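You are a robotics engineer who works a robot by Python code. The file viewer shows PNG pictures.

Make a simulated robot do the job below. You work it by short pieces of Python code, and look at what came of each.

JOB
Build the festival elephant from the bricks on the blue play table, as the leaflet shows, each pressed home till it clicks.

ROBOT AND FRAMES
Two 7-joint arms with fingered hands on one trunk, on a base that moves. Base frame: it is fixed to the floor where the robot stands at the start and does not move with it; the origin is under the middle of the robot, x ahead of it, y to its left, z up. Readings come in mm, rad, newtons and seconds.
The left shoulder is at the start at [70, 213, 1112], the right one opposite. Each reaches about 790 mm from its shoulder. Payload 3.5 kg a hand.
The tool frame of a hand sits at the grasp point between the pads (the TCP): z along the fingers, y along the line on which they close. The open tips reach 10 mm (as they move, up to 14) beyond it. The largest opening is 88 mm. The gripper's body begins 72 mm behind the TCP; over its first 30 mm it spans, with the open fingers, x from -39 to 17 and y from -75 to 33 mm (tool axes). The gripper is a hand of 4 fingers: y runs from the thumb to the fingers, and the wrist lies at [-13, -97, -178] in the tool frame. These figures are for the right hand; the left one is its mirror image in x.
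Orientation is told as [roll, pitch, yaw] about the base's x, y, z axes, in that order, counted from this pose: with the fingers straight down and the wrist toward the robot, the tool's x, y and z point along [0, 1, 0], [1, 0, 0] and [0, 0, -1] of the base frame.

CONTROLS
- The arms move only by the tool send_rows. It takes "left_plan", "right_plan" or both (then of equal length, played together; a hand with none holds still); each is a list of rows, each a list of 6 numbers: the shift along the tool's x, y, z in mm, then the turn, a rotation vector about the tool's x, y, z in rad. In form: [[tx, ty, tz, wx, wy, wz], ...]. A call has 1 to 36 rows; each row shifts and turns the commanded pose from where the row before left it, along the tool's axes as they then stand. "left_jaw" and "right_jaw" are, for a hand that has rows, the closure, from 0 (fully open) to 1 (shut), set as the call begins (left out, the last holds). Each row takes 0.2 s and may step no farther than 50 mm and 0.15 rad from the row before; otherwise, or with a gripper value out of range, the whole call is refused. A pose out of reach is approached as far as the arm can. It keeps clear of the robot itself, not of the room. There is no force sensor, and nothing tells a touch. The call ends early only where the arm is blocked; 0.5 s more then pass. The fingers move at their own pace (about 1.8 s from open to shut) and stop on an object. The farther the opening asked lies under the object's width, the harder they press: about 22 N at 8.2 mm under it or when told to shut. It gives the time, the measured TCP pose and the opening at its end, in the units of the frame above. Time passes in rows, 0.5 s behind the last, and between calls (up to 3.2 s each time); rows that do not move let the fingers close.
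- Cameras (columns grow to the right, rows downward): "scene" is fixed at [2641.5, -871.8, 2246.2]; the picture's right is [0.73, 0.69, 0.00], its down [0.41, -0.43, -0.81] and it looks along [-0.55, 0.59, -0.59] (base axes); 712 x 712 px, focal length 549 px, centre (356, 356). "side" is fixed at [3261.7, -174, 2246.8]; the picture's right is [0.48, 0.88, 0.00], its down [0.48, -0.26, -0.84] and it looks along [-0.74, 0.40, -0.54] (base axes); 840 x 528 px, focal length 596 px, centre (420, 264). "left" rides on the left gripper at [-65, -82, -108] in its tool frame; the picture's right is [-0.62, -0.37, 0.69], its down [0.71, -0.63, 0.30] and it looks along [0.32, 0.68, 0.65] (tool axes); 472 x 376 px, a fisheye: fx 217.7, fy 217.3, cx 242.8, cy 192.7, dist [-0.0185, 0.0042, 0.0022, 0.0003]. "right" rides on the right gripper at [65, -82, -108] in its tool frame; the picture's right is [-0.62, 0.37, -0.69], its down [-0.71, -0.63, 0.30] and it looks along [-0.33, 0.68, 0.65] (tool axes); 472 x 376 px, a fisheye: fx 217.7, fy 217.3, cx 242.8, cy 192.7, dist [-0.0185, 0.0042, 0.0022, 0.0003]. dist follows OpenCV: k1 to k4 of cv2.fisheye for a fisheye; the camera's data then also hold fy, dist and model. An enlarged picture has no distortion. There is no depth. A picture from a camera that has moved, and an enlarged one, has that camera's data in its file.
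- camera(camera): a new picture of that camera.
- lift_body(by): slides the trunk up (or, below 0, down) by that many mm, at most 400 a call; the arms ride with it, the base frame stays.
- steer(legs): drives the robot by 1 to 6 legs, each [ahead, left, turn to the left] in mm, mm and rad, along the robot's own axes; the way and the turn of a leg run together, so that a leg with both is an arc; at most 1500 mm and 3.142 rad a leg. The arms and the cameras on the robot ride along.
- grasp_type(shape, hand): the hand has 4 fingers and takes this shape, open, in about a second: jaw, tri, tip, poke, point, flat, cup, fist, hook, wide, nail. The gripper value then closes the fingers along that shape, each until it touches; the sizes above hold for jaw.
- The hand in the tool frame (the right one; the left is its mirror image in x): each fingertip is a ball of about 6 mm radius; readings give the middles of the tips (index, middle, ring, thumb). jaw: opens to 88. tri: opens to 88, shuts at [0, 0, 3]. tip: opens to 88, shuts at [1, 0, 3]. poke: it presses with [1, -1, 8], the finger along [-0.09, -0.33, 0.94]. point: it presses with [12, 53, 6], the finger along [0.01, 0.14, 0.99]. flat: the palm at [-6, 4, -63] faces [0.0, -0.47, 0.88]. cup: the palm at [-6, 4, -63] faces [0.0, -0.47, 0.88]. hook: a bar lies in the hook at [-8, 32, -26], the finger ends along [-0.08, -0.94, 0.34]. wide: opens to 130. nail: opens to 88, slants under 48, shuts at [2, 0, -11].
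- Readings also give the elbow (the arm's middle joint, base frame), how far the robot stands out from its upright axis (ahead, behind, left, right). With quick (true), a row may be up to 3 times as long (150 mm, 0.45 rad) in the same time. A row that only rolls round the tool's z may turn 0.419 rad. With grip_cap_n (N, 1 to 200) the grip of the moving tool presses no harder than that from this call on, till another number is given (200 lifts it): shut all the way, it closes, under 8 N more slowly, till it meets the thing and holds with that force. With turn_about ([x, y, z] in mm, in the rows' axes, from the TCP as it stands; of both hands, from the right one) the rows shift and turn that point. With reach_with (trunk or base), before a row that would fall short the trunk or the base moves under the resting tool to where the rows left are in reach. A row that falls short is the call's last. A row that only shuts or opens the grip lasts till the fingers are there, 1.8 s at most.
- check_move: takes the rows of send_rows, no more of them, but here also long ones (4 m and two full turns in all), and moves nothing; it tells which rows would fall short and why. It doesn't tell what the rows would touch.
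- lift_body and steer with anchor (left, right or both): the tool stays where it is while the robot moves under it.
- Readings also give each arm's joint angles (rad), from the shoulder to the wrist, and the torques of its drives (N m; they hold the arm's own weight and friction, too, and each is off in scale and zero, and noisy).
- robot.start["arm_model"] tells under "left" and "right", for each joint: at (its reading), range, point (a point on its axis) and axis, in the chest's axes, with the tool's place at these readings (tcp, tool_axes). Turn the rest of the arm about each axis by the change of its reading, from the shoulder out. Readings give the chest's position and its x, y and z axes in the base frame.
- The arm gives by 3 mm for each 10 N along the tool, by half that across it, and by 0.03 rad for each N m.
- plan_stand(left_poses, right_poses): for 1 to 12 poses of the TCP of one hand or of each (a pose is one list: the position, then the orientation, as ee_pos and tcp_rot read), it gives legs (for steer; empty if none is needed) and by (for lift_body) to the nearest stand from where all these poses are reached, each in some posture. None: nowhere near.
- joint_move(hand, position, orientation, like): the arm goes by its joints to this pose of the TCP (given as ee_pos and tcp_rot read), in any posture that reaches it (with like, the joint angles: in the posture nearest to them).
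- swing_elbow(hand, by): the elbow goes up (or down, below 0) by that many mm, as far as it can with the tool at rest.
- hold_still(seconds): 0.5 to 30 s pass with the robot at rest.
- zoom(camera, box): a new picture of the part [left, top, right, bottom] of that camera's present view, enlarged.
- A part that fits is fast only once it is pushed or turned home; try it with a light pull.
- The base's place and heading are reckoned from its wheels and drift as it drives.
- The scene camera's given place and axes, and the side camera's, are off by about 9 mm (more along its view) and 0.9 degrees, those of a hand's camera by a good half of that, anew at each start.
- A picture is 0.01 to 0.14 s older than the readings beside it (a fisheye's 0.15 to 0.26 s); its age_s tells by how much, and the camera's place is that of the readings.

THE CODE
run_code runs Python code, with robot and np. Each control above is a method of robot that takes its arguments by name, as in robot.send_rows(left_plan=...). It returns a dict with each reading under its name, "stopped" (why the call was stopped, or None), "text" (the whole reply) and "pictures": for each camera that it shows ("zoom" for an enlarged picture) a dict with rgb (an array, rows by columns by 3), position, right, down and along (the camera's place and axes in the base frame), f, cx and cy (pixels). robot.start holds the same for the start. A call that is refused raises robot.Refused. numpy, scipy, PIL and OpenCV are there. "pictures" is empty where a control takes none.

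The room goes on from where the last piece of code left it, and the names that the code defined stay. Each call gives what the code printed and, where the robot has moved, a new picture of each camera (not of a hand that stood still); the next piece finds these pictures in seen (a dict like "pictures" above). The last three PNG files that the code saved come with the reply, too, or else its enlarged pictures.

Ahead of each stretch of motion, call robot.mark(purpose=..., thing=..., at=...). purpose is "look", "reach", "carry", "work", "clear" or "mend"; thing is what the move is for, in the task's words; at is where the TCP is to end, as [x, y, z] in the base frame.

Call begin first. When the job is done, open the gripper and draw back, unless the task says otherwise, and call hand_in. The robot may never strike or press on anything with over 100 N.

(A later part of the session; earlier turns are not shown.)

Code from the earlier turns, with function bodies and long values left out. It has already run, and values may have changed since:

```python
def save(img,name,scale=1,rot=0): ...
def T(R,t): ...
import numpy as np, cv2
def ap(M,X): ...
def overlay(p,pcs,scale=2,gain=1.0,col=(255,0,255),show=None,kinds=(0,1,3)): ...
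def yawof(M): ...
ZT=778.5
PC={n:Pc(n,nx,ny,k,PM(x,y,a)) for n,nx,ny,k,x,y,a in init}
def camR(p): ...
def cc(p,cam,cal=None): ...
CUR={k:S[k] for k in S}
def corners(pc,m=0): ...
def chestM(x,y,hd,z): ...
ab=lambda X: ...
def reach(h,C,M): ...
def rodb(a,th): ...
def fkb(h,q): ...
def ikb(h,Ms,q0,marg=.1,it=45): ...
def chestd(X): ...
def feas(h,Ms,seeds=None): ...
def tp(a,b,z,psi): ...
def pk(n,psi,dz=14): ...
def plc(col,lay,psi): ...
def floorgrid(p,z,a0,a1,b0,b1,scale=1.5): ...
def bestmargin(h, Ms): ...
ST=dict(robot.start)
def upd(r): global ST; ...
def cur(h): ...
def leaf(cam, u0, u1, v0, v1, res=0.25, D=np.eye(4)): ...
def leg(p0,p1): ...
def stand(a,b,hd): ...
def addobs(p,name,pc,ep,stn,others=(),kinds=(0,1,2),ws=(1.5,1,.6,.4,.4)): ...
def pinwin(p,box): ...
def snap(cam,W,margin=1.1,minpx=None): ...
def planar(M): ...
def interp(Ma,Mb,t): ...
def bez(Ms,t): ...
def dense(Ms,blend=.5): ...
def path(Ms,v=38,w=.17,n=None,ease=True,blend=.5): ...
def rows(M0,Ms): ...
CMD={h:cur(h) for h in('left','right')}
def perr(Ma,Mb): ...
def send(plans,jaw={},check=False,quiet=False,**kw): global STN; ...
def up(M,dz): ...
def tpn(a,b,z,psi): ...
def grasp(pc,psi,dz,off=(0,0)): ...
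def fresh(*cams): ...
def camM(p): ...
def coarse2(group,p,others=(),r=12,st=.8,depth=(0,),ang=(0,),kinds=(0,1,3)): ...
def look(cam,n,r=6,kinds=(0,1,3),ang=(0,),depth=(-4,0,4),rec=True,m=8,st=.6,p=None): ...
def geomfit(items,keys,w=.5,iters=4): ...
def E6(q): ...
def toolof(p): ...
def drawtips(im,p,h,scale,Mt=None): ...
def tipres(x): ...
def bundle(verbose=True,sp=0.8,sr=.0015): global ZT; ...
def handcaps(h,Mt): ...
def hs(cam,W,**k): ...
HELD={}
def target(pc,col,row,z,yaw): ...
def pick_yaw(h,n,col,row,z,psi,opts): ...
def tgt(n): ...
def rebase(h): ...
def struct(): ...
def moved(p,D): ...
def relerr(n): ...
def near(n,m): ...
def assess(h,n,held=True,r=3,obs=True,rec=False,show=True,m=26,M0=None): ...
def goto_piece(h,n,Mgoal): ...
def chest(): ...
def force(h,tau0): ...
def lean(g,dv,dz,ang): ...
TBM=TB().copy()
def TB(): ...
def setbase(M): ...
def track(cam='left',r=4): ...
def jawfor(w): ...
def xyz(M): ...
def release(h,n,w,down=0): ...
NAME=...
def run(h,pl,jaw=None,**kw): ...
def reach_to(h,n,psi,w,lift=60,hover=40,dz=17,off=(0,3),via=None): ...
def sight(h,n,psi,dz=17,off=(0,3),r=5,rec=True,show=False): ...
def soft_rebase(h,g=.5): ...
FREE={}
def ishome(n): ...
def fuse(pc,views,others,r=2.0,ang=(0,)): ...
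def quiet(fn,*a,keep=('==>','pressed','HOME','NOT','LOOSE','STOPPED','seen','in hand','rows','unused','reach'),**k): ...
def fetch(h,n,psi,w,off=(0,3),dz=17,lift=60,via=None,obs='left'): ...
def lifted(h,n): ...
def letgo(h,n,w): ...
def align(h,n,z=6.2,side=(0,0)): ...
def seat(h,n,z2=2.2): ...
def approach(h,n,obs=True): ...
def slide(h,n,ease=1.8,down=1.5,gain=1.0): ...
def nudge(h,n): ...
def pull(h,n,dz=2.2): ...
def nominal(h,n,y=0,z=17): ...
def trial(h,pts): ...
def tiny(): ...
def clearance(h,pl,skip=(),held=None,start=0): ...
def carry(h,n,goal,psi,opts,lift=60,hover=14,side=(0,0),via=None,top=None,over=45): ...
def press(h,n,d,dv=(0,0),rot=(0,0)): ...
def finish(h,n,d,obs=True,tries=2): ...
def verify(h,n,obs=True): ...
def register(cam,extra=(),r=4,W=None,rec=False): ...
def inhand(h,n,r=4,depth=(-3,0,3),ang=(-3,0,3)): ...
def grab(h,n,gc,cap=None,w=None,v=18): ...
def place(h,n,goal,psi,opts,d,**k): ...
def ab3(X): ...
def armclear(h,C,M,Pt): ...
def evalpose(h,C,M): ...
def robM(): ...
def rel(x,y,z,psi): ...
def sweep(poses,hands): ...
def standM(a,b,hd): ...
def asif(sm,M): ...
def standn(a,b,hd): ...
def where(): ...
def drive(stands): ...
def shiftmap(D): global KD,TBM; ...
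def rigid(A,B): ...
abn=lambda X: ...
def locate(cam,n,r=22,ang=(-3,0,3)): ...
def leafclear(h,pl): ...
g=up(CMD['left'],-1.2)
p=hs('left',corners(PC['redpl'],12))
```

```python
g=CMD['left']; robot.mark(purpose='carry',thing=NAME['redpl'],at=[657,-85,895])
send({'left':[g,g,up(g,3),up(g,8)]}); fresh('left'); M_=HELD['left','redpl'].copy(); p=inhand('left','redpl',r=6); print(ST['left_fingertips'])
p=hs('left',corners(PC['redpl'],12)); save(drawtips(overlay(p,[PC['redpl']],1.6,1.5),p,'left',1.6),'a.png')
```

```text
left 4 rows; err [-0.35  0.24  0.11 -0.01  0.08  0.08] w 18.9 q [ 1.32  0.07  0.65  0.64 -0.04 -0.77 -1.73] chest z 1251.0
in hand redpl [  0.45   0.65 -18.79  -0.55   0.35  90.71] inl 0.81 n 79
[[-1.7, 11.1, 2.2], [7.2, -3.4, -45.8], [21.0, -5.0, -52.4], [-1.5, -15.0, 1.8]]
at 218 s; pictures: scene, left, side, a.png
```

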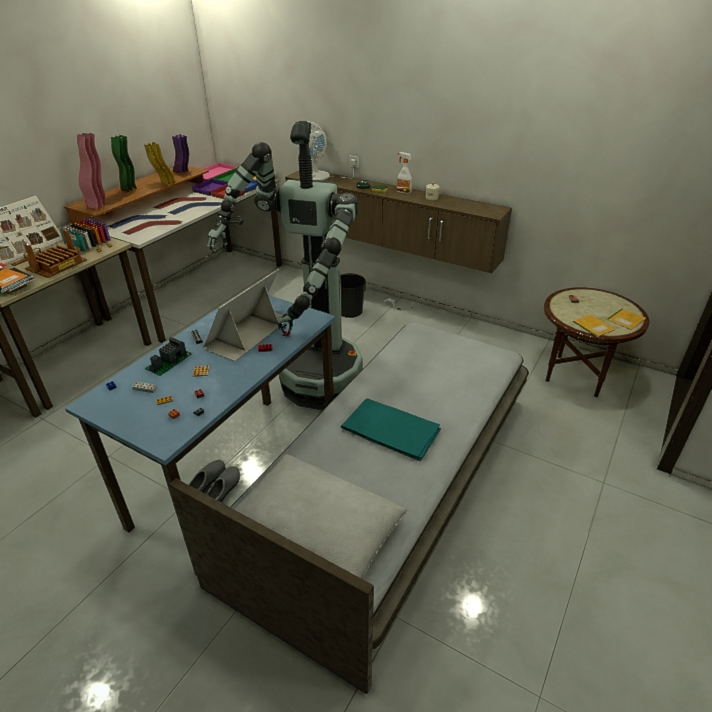

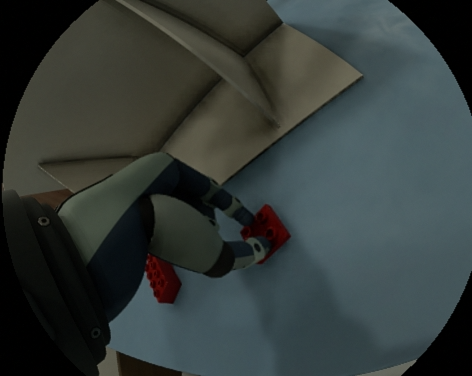

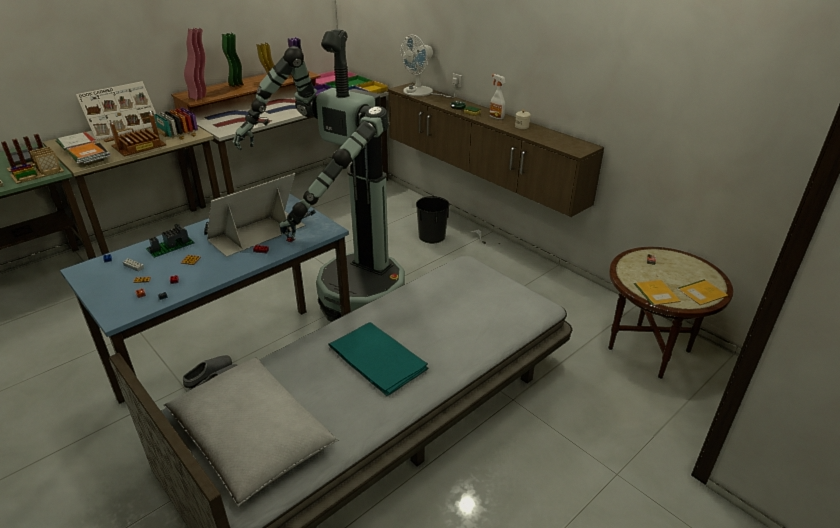

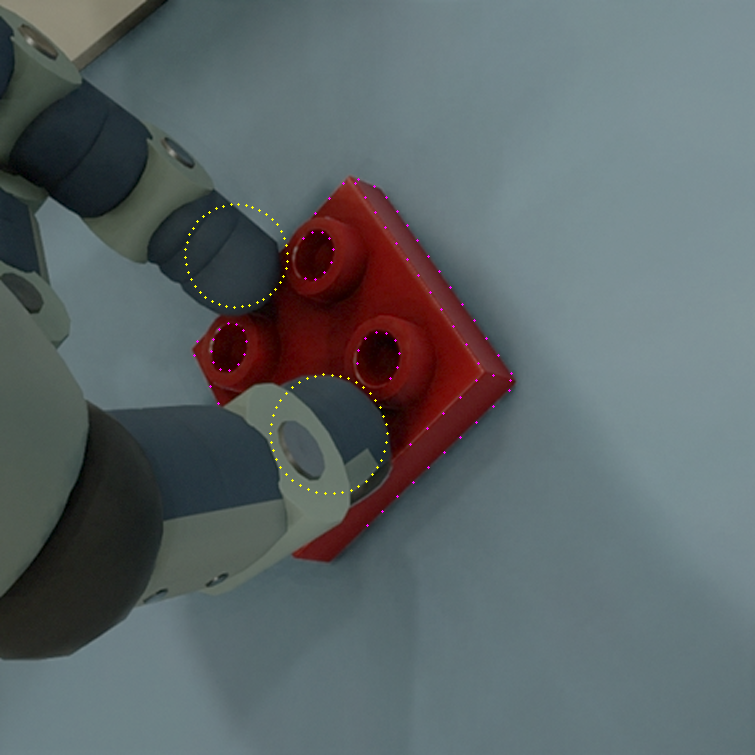

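```python
robot.mark(purpose='mend',thing=NAME['redpl'],at=xyz(up(cur('left'),-10)))
HELD.pop(('left','redpl'),None)
g=up(CMD['left'],6); send({'left':[g]},quiet=True)
upd(robot.grasp_type(shape='nail',hand='left')); print(ST['left_fingertips'])
send({'left':[g]},jaw={'left':jawfor(42)}); print(ST['left_fingertips'])
fresh('left'); p=inhand('left','redpl',r=5); HELD.pop(('left','redpl'))
Mt=toolof(p); p=hs('left',np.vstack([corners(PC['redpl'],10),ap(Mt,[[0,38,-10],[0,-38,-10]])])); save(drawtips(overlay(p,[PC['redpl']],2,1.5),p,'left',2),'a.png')
p=snap('side',ap(np.linalg.inv(TBM)@Mt,[[0,60,-40],[0,-60,30]])); save(p['rgb'],'b.png')
```

```text
[[0.4, 43.6, 4.8], [6.4, -3.4, -39.5], [20.4, -5.5, -47.2], [-0.9, -45.5, 3.4]]
left 1 rows; err [ 0.25 -1.36  0.51 -0.04  0.13  0.02] w 43.6 q [ 1.35  0.07  0.64  0.68 -0.04 -0.76 -1.72] chest z 1251.1
[[0.0, 27.2, -11.3], [7.0, -3.2, -39.2], [20.4, -5.5, -47.2], [-1.0, -27.9, -12.3]]
in hand redpl [  1.56  -1.43 -24.91  -0.47   0.31  89.25] inl 0.96 n 101
at 221 s; pictures: scene, left, side, a.png, b.png
```

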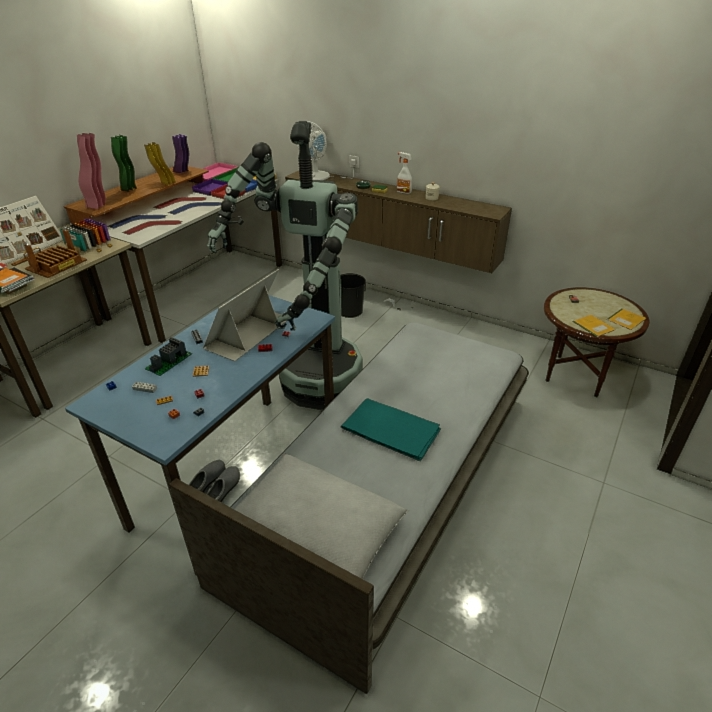

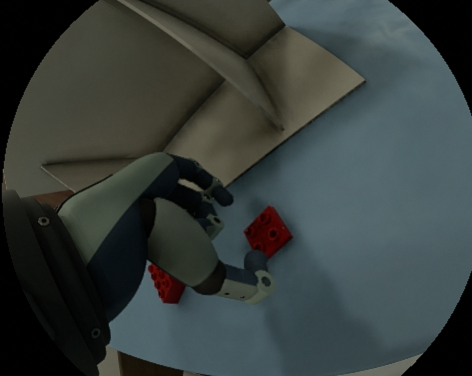

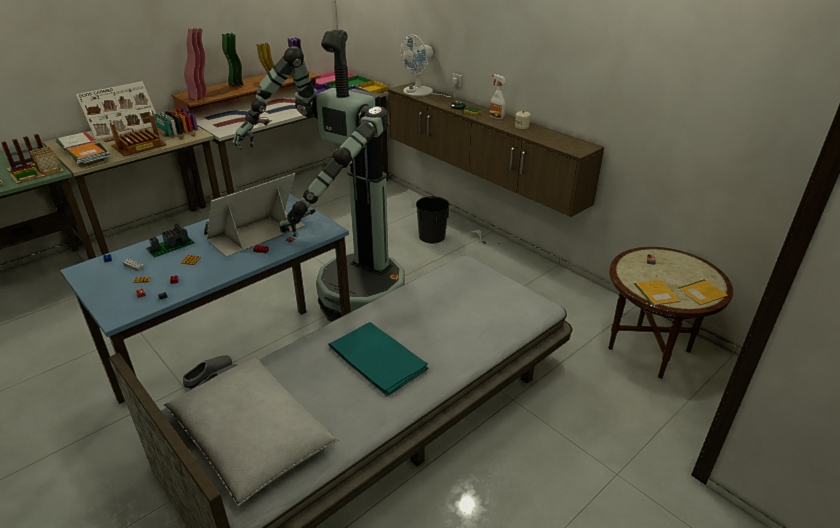

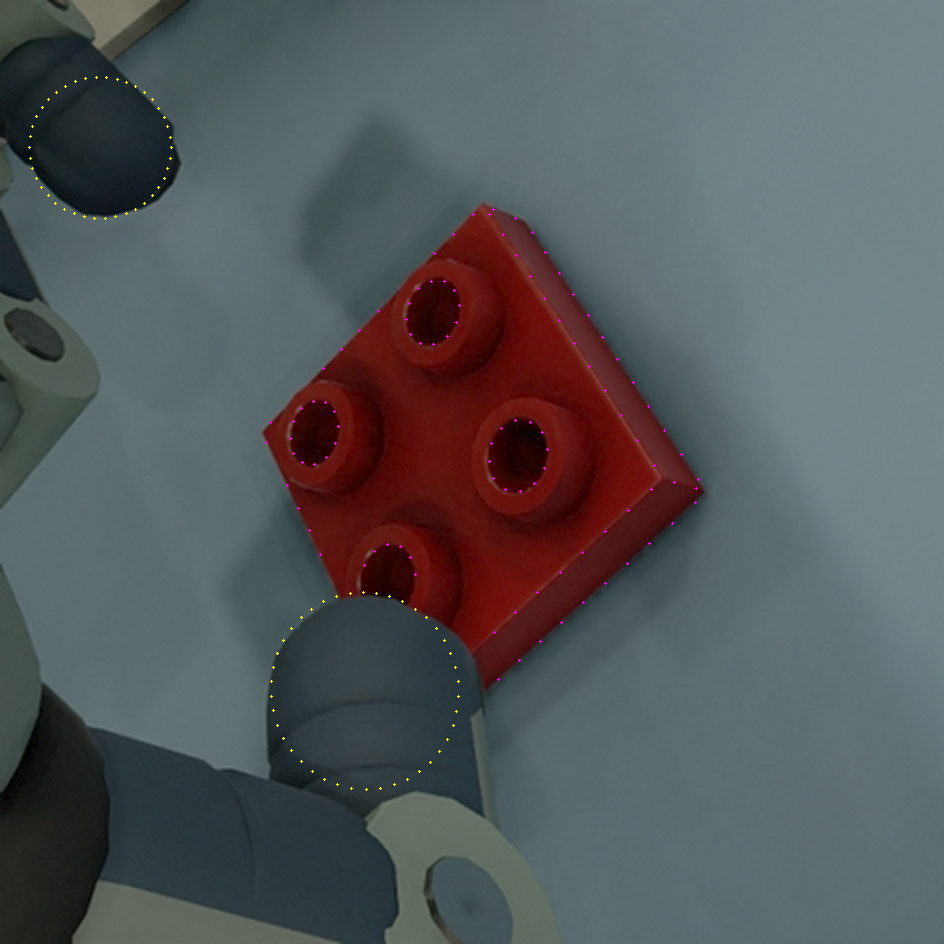

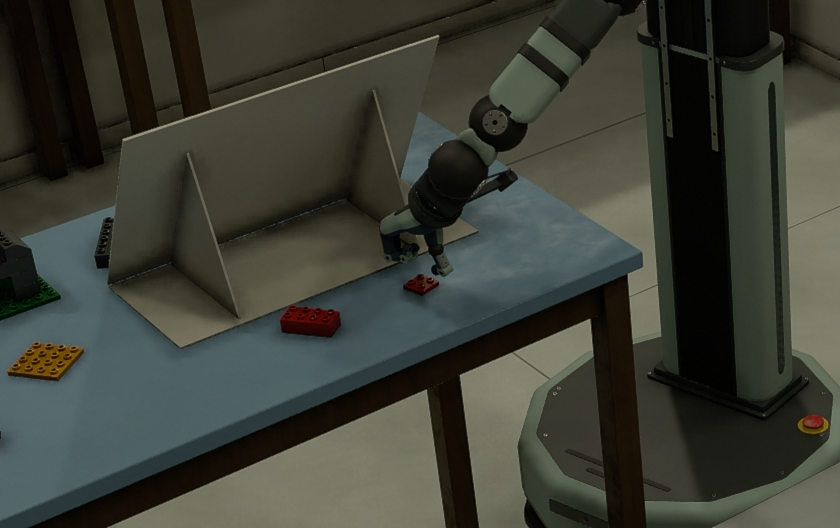

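```python
import inspect
fresh('left','right','scene','side')
print(where(), ST['chest position'], ST['left_joint angles'], ST['left_fingertips'], ST['left_width'])
print(xyz(cur('left')), ZT, list(PC.keys()))
for n,pc in PC.items(): print(n, pc.half, pc.h, ab(ap(np.linalg.inv(TBM),pc.M[:3,3])), round(pc.M[2,3],1), round(yawof(np.linalg.inv(TBM)@pc.M)-13,1))
save(CUR['left']['rgb'],'l.png',2); save(CUR['scene']['rgb'],'s.png',1.4); save(CUR['side']['rgb'],'d.png',1.4)
```

```text
[ 240.39 1418.    -73.14] [569.9, 910.3, 1251.1] [1.347, 0.075, 0.644, 0.679, -0.042, -0.756, -1.724] [[0.0, 27.2, -11.3], [7.0, -3.2, -39.2], [20.4, -5.5, -47.2], [-1.0, -27.9, -12.3]] 43.6
[890.5, 449.6, 803.6] 780.3501461491078 ['A24', 'B24', 'C24', 'D24', 'd23', 'a22', 'b22', 'F26', 'R26', 'L26', 's22', 'white', 'blue', 'orange', 'red22', 'y24', 'y44', 'red24', 'redpl', 'base', 's24']
A24 (31.68, 15.68) 19.2 [119.84 502.59] 806.0 -0.3
B24 (31.68, 15.68) 19.2 [119.55 438.6 ] 806.0 -0.3
C24 (31.68, 15.68) 19.2 [119.55 438.6 ] 786.8 -0.3
D24 (31.68, 15.68) 19.2 [119.84 502.59] 786.8 -180.3
d23 (23.68, 15.68) 19.2 [119.22 366.6 ] 786.8 -90.3
a22 (15.68, 15.68) 19.2 [119.26 374.6 ] 806.0 -0.3
b22 (15.68, 15.68) 19.2 [119.26 374.6 ] 825.2 -0.3
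F26 (47.68, 15.68) 19.2 [135.69 470.52] 825.2 -90.3
R26 (47.68, 15.68) 19.2 [103.69 470.67] 825.2 89.7
L26 (47.68, 15.68) 19.2 [ 97.01 640.5 ] 780.4 -32.0
s22 (15.68, 15.68) 19.2 [481.77 258.66] 780.4 -189.5
white (47.68, 15.68) 19.2 [180.5  250.77] 780.4 18.2
blue (15.68, 15.68) 19.2 [ 50.61 185.51] 780.3 -18.9
orange (15.68, 15.68) 19.2 [410.78 196.75] 780.3 -8.1
red22 (15.68, 15.68) 19.2 [408.03 339.53] 780.3 -27.4
y24 (31.68, 15.68) 6.4 [309.14 239.5 ] 780.4 -125.5
y44 (31.68, 31.68) 6.4 [297.2  460.17] 780.4 37.5
red24 (31.68, 15.68) 19.2 [435.15 735.63] 780.3 -142.0
redpl (15.68, 15.68) 6.4 [436.26 887.5 ] 779.5 16.5
base (95.68, 47.68) 6.4 [119.55 438.6 ] 780.4 -90.3
s24 (15.68, 31.68) 19.2 [119.84 502.59] 844.4 89.7
at 221 s; pictures: l.png, s.png, d.png
```

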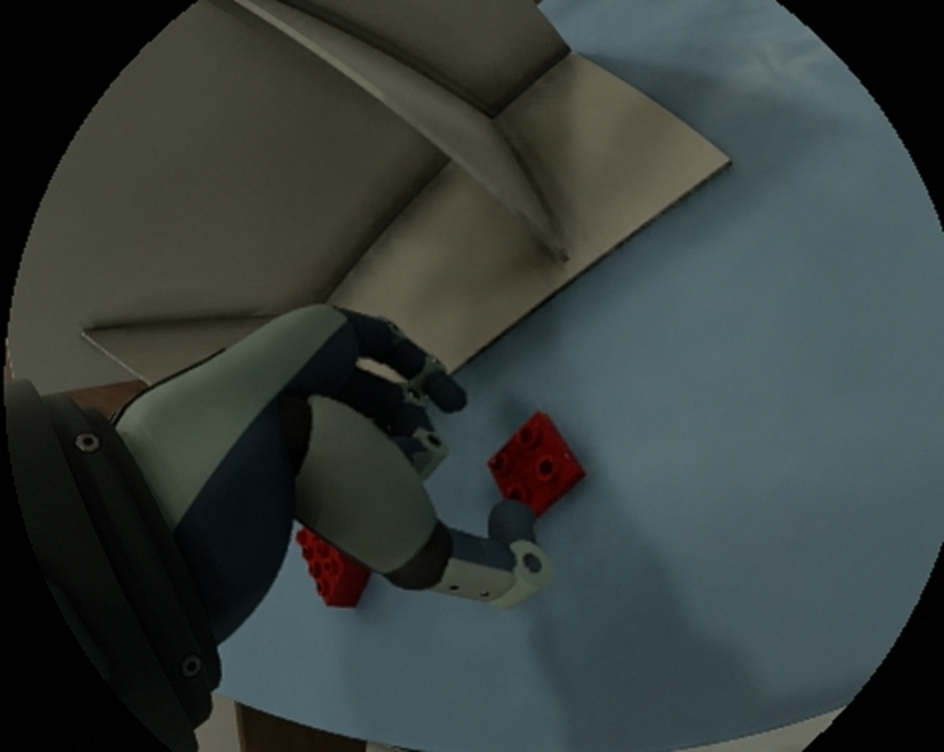

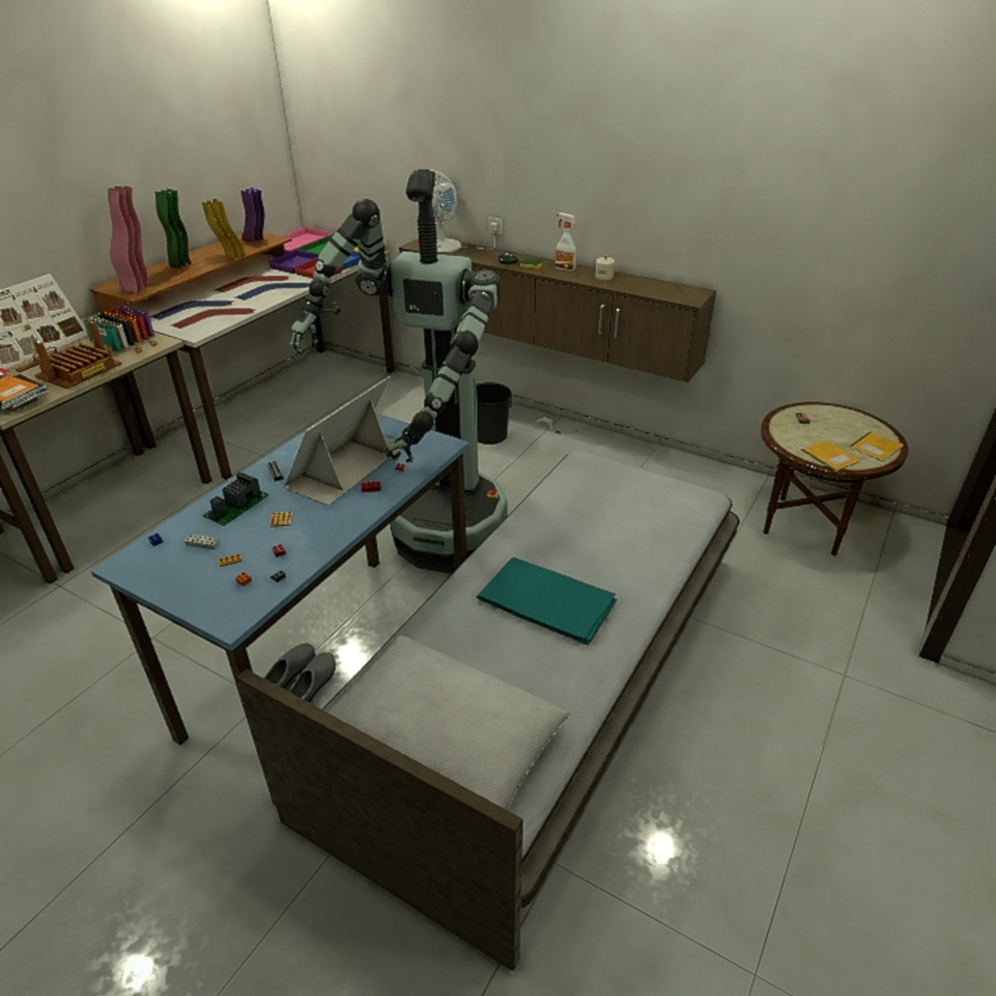

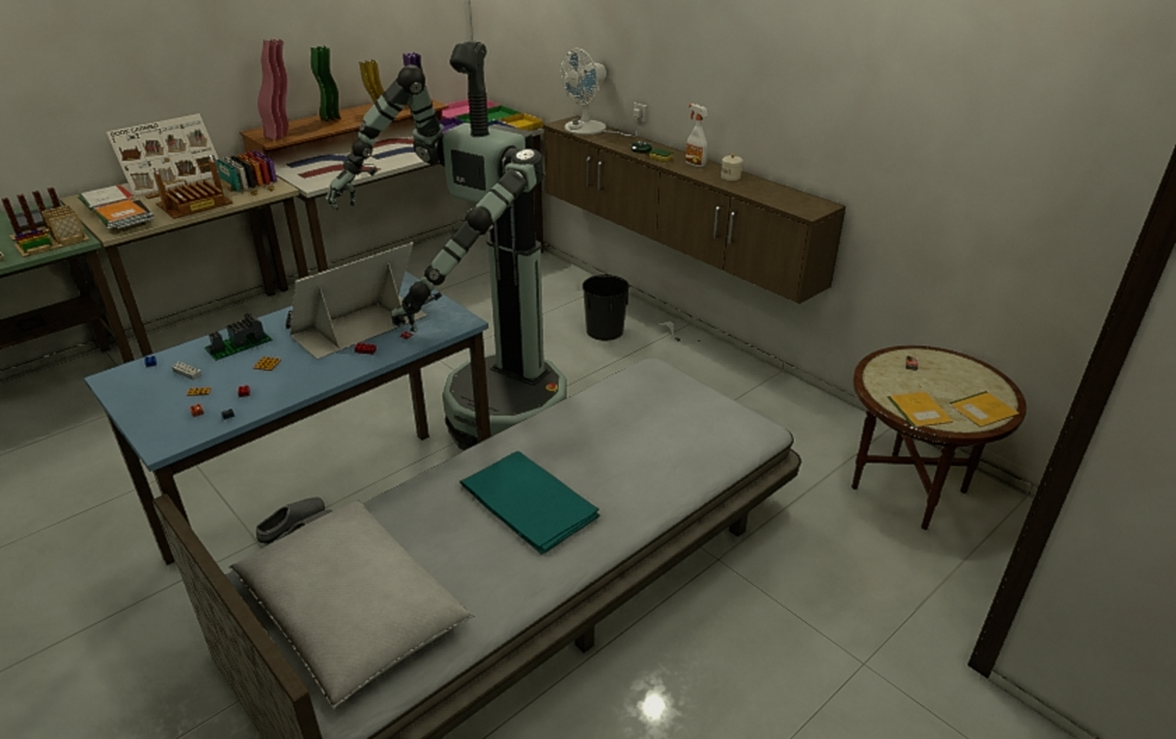

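```python
h='left'; n='redpl'; pc=PC[n]
Mt=toolof(cc(CUR[h],h))
W=np.vstack([corners(pc,10),ap(Mt,np.array(ST['left_fingertips'])[[0,3]])])
p=hs(h,W,margin=1.3)
im=overlay(p,[pc],2,1.7); im=drawtips(im,p,h,2); save(im,'a.png')
save(np.clip(255*(p['rgb']/255.)**(1/1.8),0,255).astype(np.uint8),'b.png',2)
print(np.linalg.inv(Mt)@pc.M)
print(perr(cur(h),CMD[h]), perr(Mt,CMD[h]))
for d in(25,29,31,33):
    print(d,send({h:path([CMD[h],up(CMD[h],-d)],v=10)},check=True).split('\nleft fingertips')[0])
```

```text
[[ 0.01 -1.   -0.01  1.56]
 [-1.   -0.01 -0.01  1.43]
 [ 0.01  0.01 -1.   24.91]
 [ 0.    0.    0.    1.  ]]
[ 0.25 -1.36  0.51 -0.04  0.13  0.02] [-0.09 -0.84  1.27  0.04 -0.06 -0.14]
25 every row is in reach
29 every row is in reach
31 every row is in reach
33 every row is in reach
at 221 s; pictures: scene, side, a.png, b.png
```

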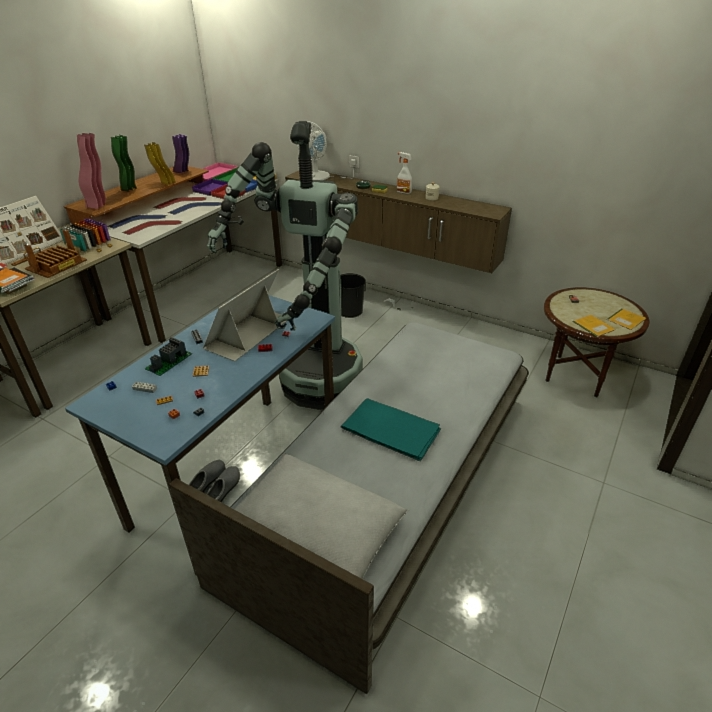

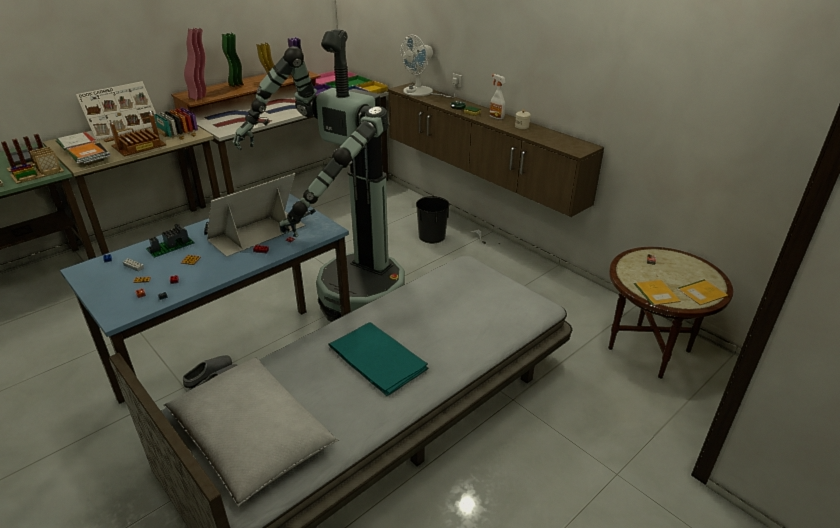

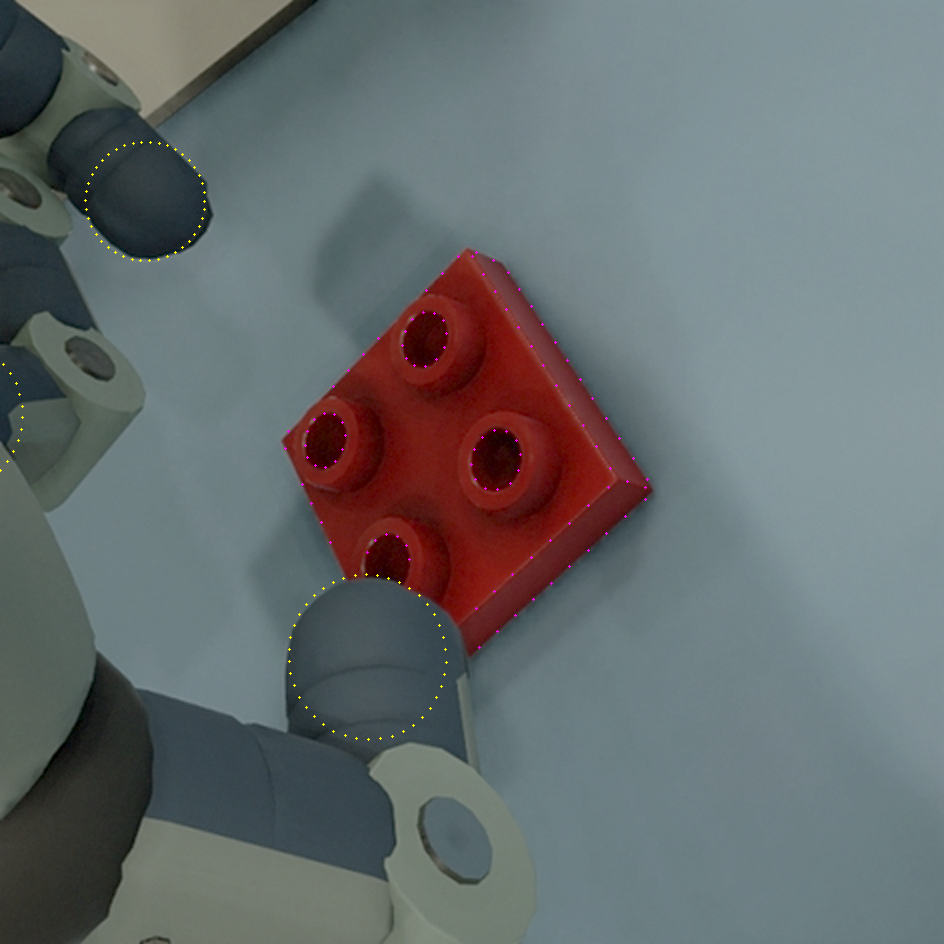

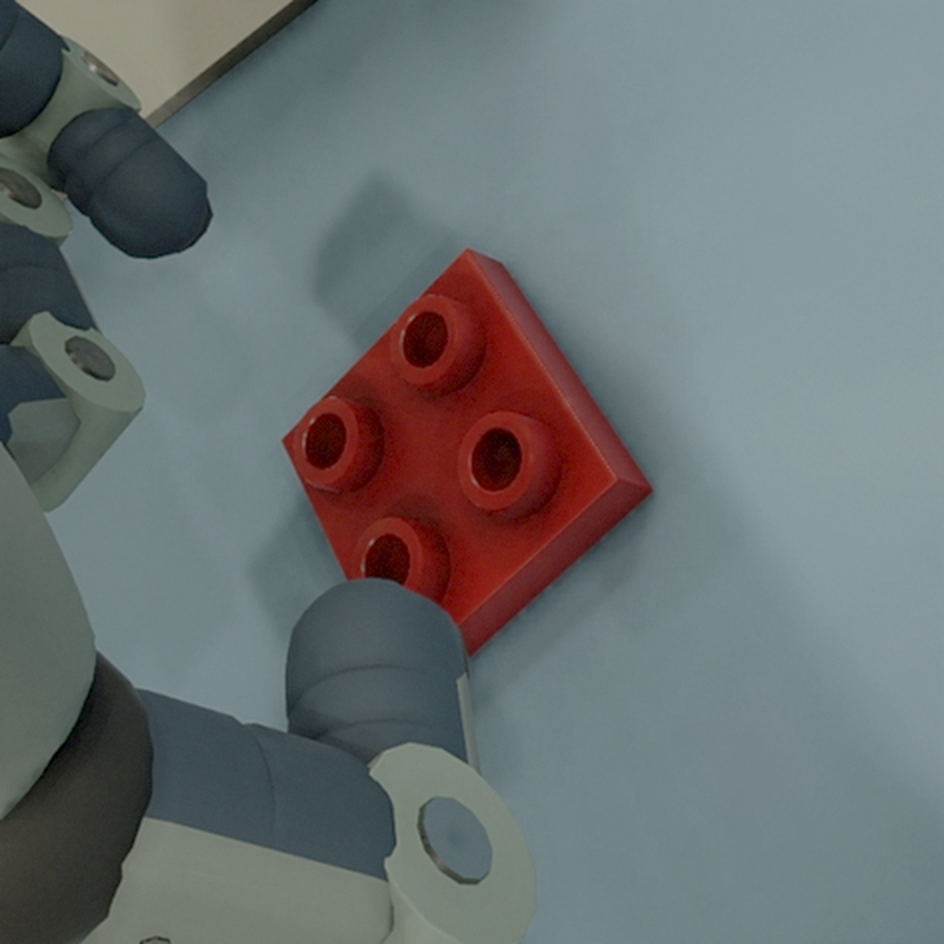

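```python
h='left'; n='redpl'
FREE[h]=(np.array(ST[h+'_joint torques']),cur(h)[:3,3]-CMD[h][:3,3],None)
g=CMD[h]@T(np.eye(3),[2.3,1.7,0]); g=up(g,-29.5)
robot.mark(purpose='reach',thing=NAME[n],at=xyz(g))
run(h,path([CMD[h],up(g,14),g],v=9))
fresh(h)
print('give',cur(h)[:3,3]-CMD[h][:3,3]-FREE[h][1],'F',force(h,FREE[h][0]),ST['left_fingertips'],ST['left_width'])
p=inhand(h,n); H=HELD.pop((h,n)); print(H)
Mt=toolof(cc(CUR[h],h))
W=np.vstack([corners(pc,8),ap(Mt,np.array(ST['left_fingertips'])[[0,3]])])
p=hs(h,W,margin=1.3)
im=overlay(p,[pc],2,1.7); im=drawtips(im,p,h,2); save(im,'a.png')
print('tips in plate frame',ap(np.linalg.inv(H),np.array(ST['left_fingertips'])[[0,3]]))
```

```text
left 6 rows; err [ 0.   -2.21  2.11 -0.3   0.24  0.08] w 42.7 q [ 1.13 -0.06  0.66  0.24 -0.04 -0.94 -1.75] chest z 1251.8
give [-0.25 -0.85  1.6 ] F [-1.04 -0.56 -5.16] [[0.0, 27.2, -11.3], [7.0, -3.2, -39.2], [20.4, -5.5, -47.2], [-1.0, -27.9, -12.3]] 42.7
in hand redpl [-1.49  1.6   2.67 -0.4   0.07 89.21] inl 0.86 n 96
[[ 0.01 -1.   -0.01 -1.49]
 [-1.   -0.01 -0.   -1.6 ]
 [ 0.    0.01 -1.   -2.67]
 [ 0.    0.    0.    1.  ]]
tips in plate frame [[-28.79  -1.95   8.58]
 [ 26.29  -0.2    9.66]]
at 223 s; pictures: scene, left, side, a.png
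```

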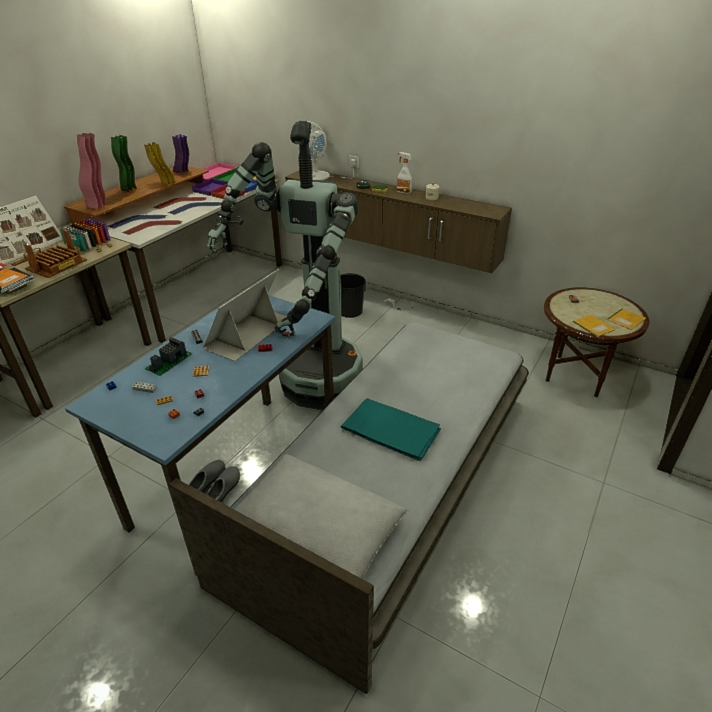

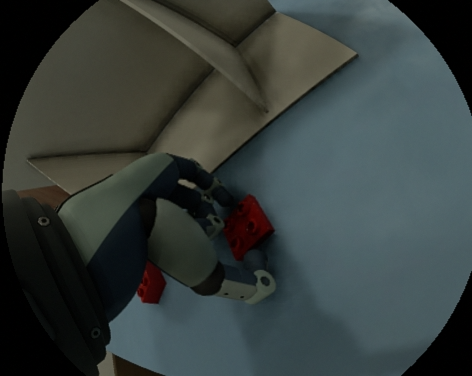

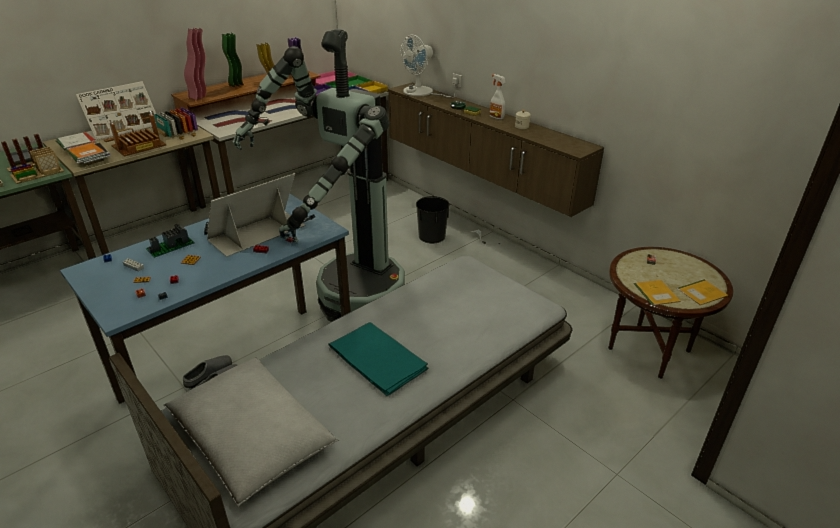

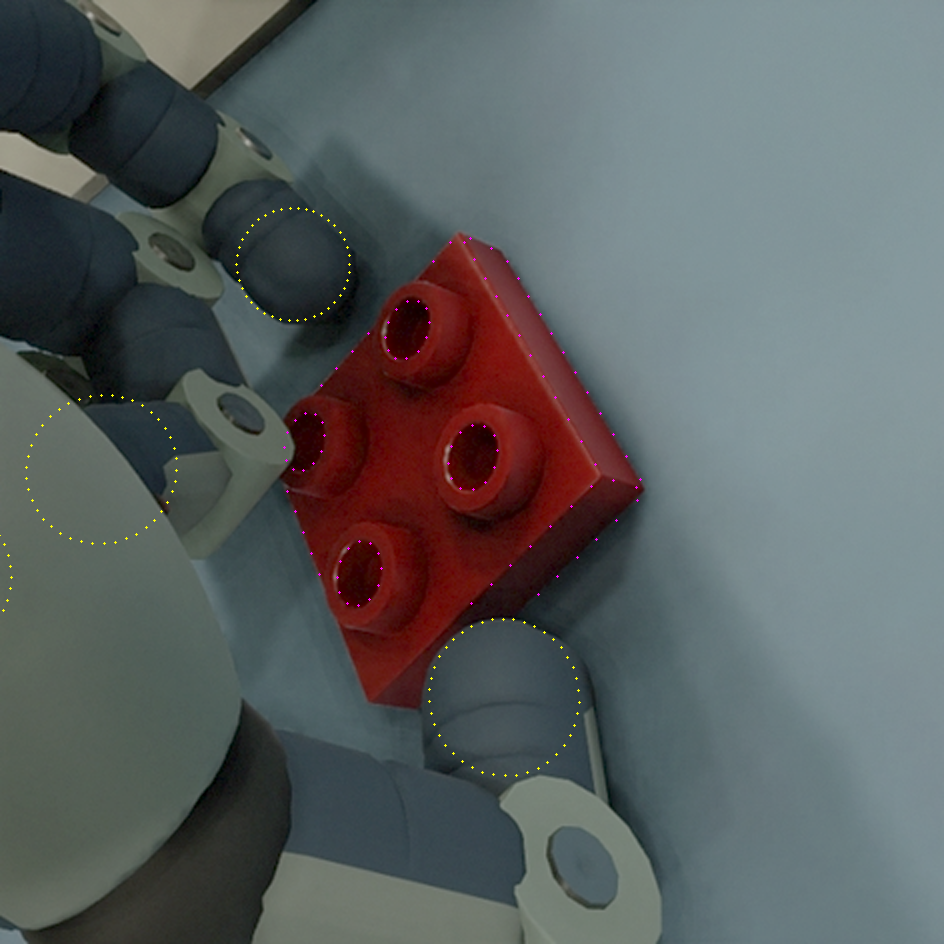

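```python
def tipview(h,n,name='a.png',fit=True):
    pc=PC[n]; fresh(h)
    if fit:
        had=(h,n) in HELD; p=inhand(h,n); H=HELD[h,n] if had else HELD.pop((h,n))
    Mt=toolof(cc(CUR[h],h)); H=np.linalg.inv(Mt)@pc.M
    W=np.vstack([corners(pc,8),ap(Mt,np.array(ST[h+'_fingertips'])[[0,3]])])
    p=hs(h,W,margin=1.2); im=overlay(p,[pc],2,1.7); im=drawtips(im,p,h,2); save(im,name)
    print('tips in piece frame',ap(np.linalg.inv(H),np.array(ST[h+'_fingertips'])[[0,3]]).round(1).tolist(),'w',ST[h+'_width'])
g=up(CMD[h],-2.0)
run(h,[g])
print('give',cur(h)[:3,3]-CMD[h][:3,3]-FREE[h][1],'F',force(h,FREE[h][0]),ST['left_fingertips'],ST['left_width'])
tipview(h,n)
```

```text
left 1 rows; err [ 0.1  -2.21  3.91 -0.3  -0.1   0.02] w 43.1 q [ 1.15 -0.05  0.7   0.27  0.02 -0.93 -1.81] chest z 1251.4
give [-0.15 -0.85  3.4 ] F [-1.12  0.54 -8.97] [[0.0, 27.2, -11.3], [7.0, -3.2, -39.2], [20.4, -5.5, -47.2], [-1.0, -27.9, -12.3]] 43.1
in hand redpl [-1.86  1.41  2.62 -0.32  0.14 89.26] inl 0.87 n 98
tips in piece frame [[-28.6, -2.3, 8.6], [26.5, -0.6, 9.7]] w 43.1
at 223 s; pictures: scene, side, a.png
```

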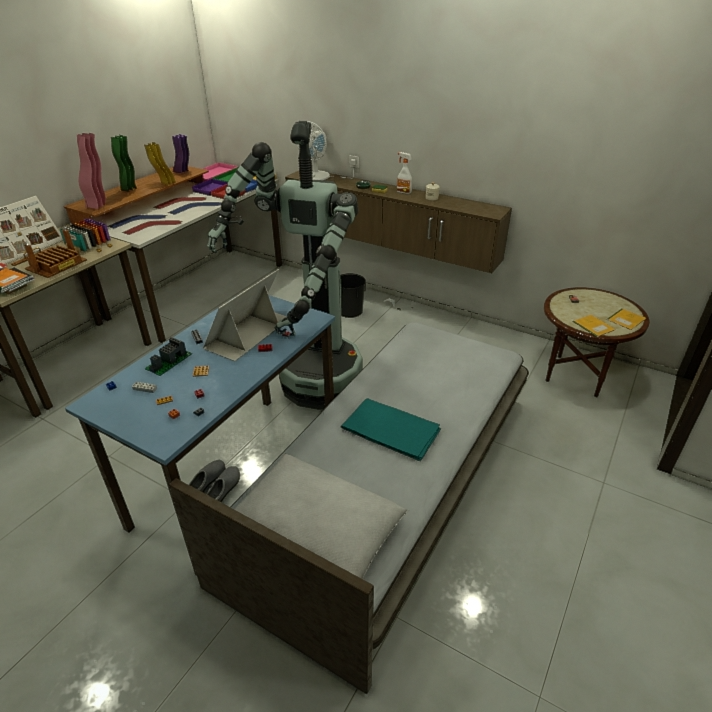

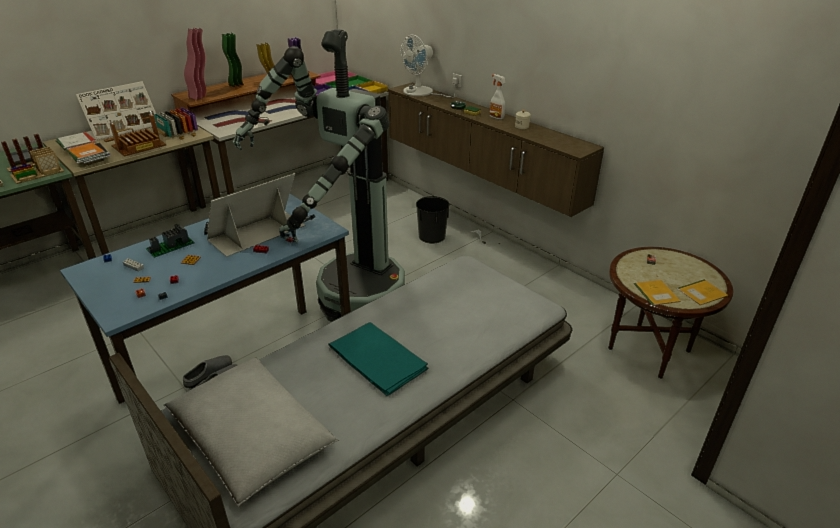

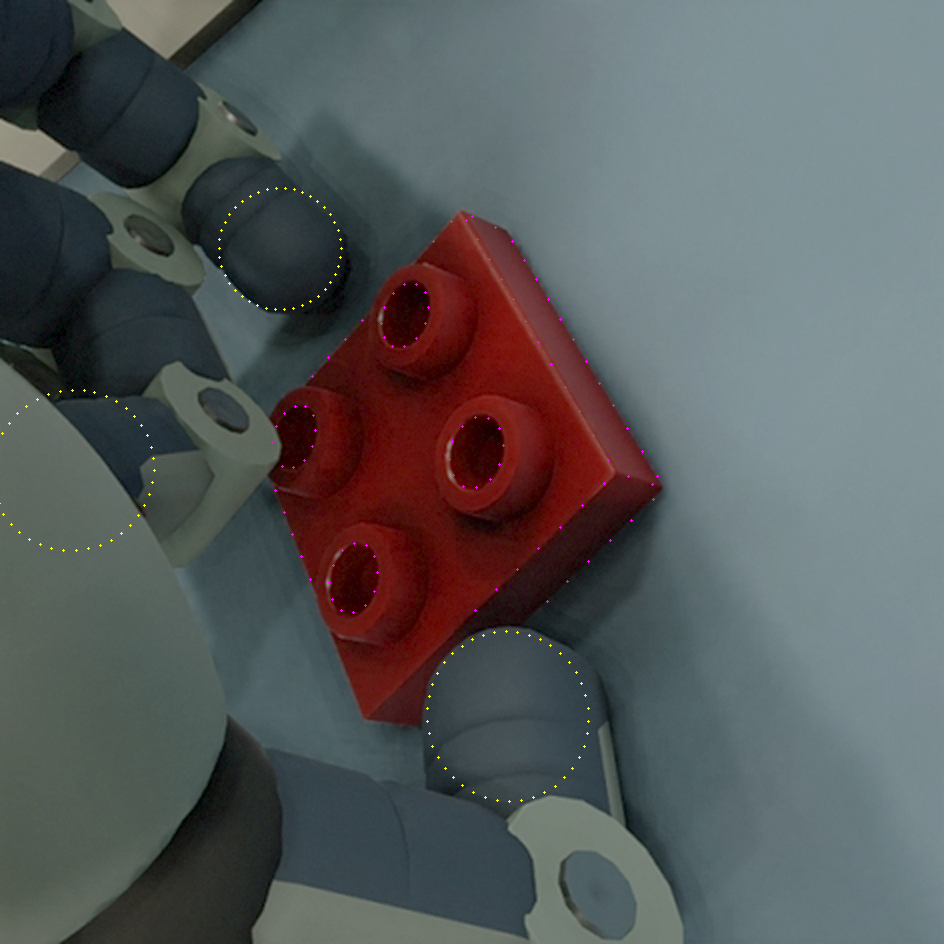

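```python
g=up(CMD[h],1.8)
send({h:[g]},jaw={h:1.0},grip_cap_n=5)
print('give',cur(h)[:3,3]-CMD[h][:3,3]-FREE[h][1],'F',force(h,FREE[h][0]),ST['left_fingertips'],ST['left_width'],ST.get('time'))
tipview(h,n)
```

```text
left 1 rows; err [-1.1  -3.31  0.91 -0.13  0.07 -0.04] w 36.6 q [ 1.13 -0.06  0.69  0.23  0.   -0.95 -1.79] chest z 1249.5
give [-1.35 -1.95  0.4 ] F [-0.28 -0.35 -5.78] [[-0.6, 22.1, -11.4], [7.0, -3.2, -39.2], [20.4, -5.5, -47.2], [-1.3, -23.6, -12.1]] 36.6 None
in hand redpl [-2.1   1.49  3.44 -0.42  0.39 88.73] inl 0.85 n 93
tips in piece frame [[-23.6, -2.1, 7.8], [22.1, -0.4, 8.8]] w 36.6
at 224 s; pictures: scene, left, side, a.png
```

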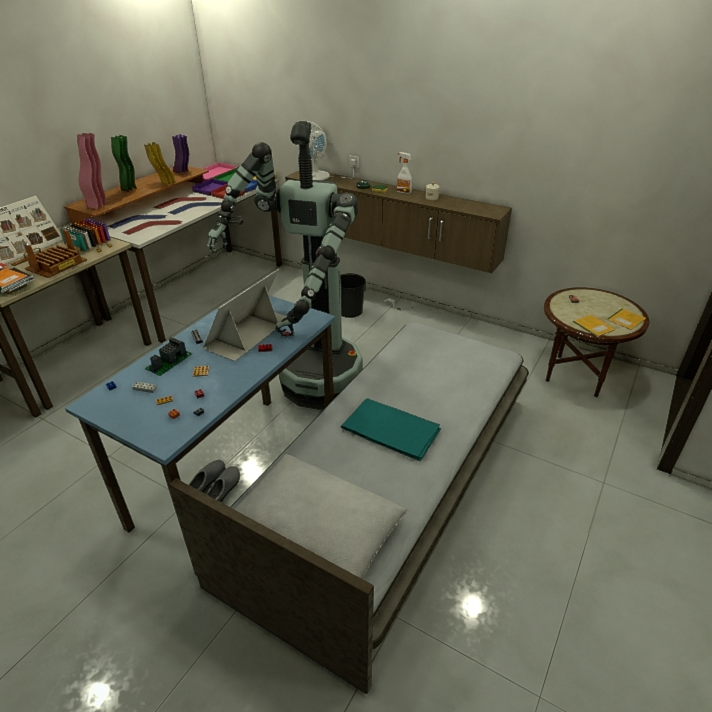

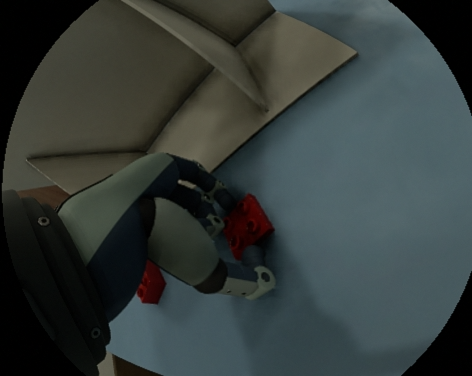

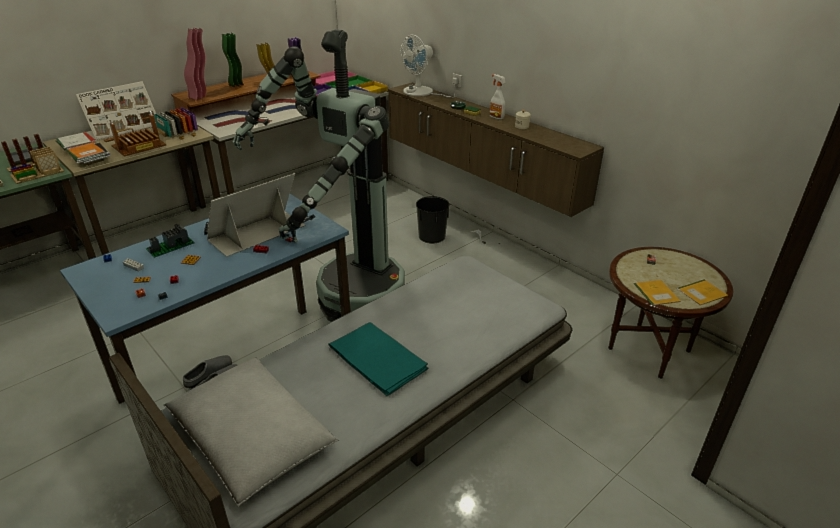

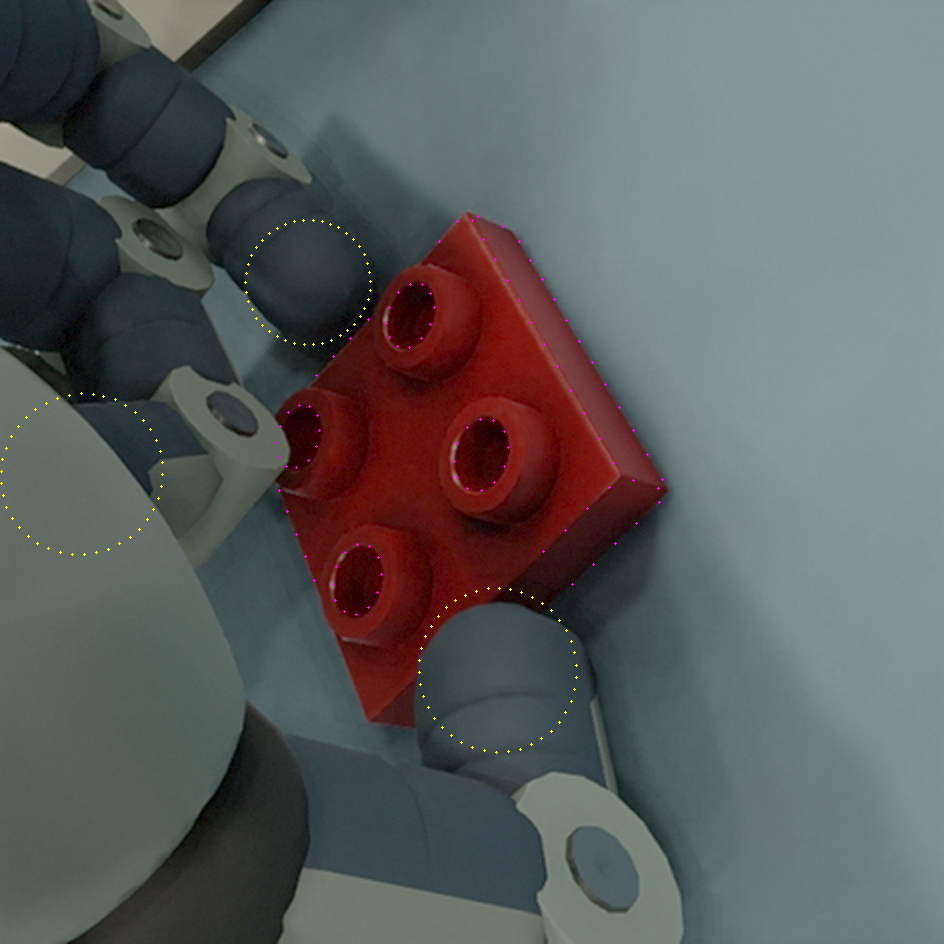

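```python
r=upd(robot.hold_still(seconds=0.6))
print('give',cur(h)[:3,3]-CMD[h][:3,3]-FREE[h][1],'F',force(h,FREE[h][0]),ST['left_fingertips'],ST['left_width'])
tipview(h,n)
```

```text
give [-1.75 -2.15 -0.  ] F [ 0.17  0.75 -4.32] [[-1.9, 18.8, -11.2], [7.3, -3.1, -41.1], [21.2, -5.1, -48.5], [-1.3, -20.7, -12.2]] 29.3
in hand redpl [-2.28  0.74  3.55 -0.32 -0.23 88.23] inl 0.87 n 89
tips in piece frame [[-19.5, -1.0, 7.7], [20.0, -0.4, 8.6]] w 29.3
at 224 s; pictures: scene, left, side, a.png
```

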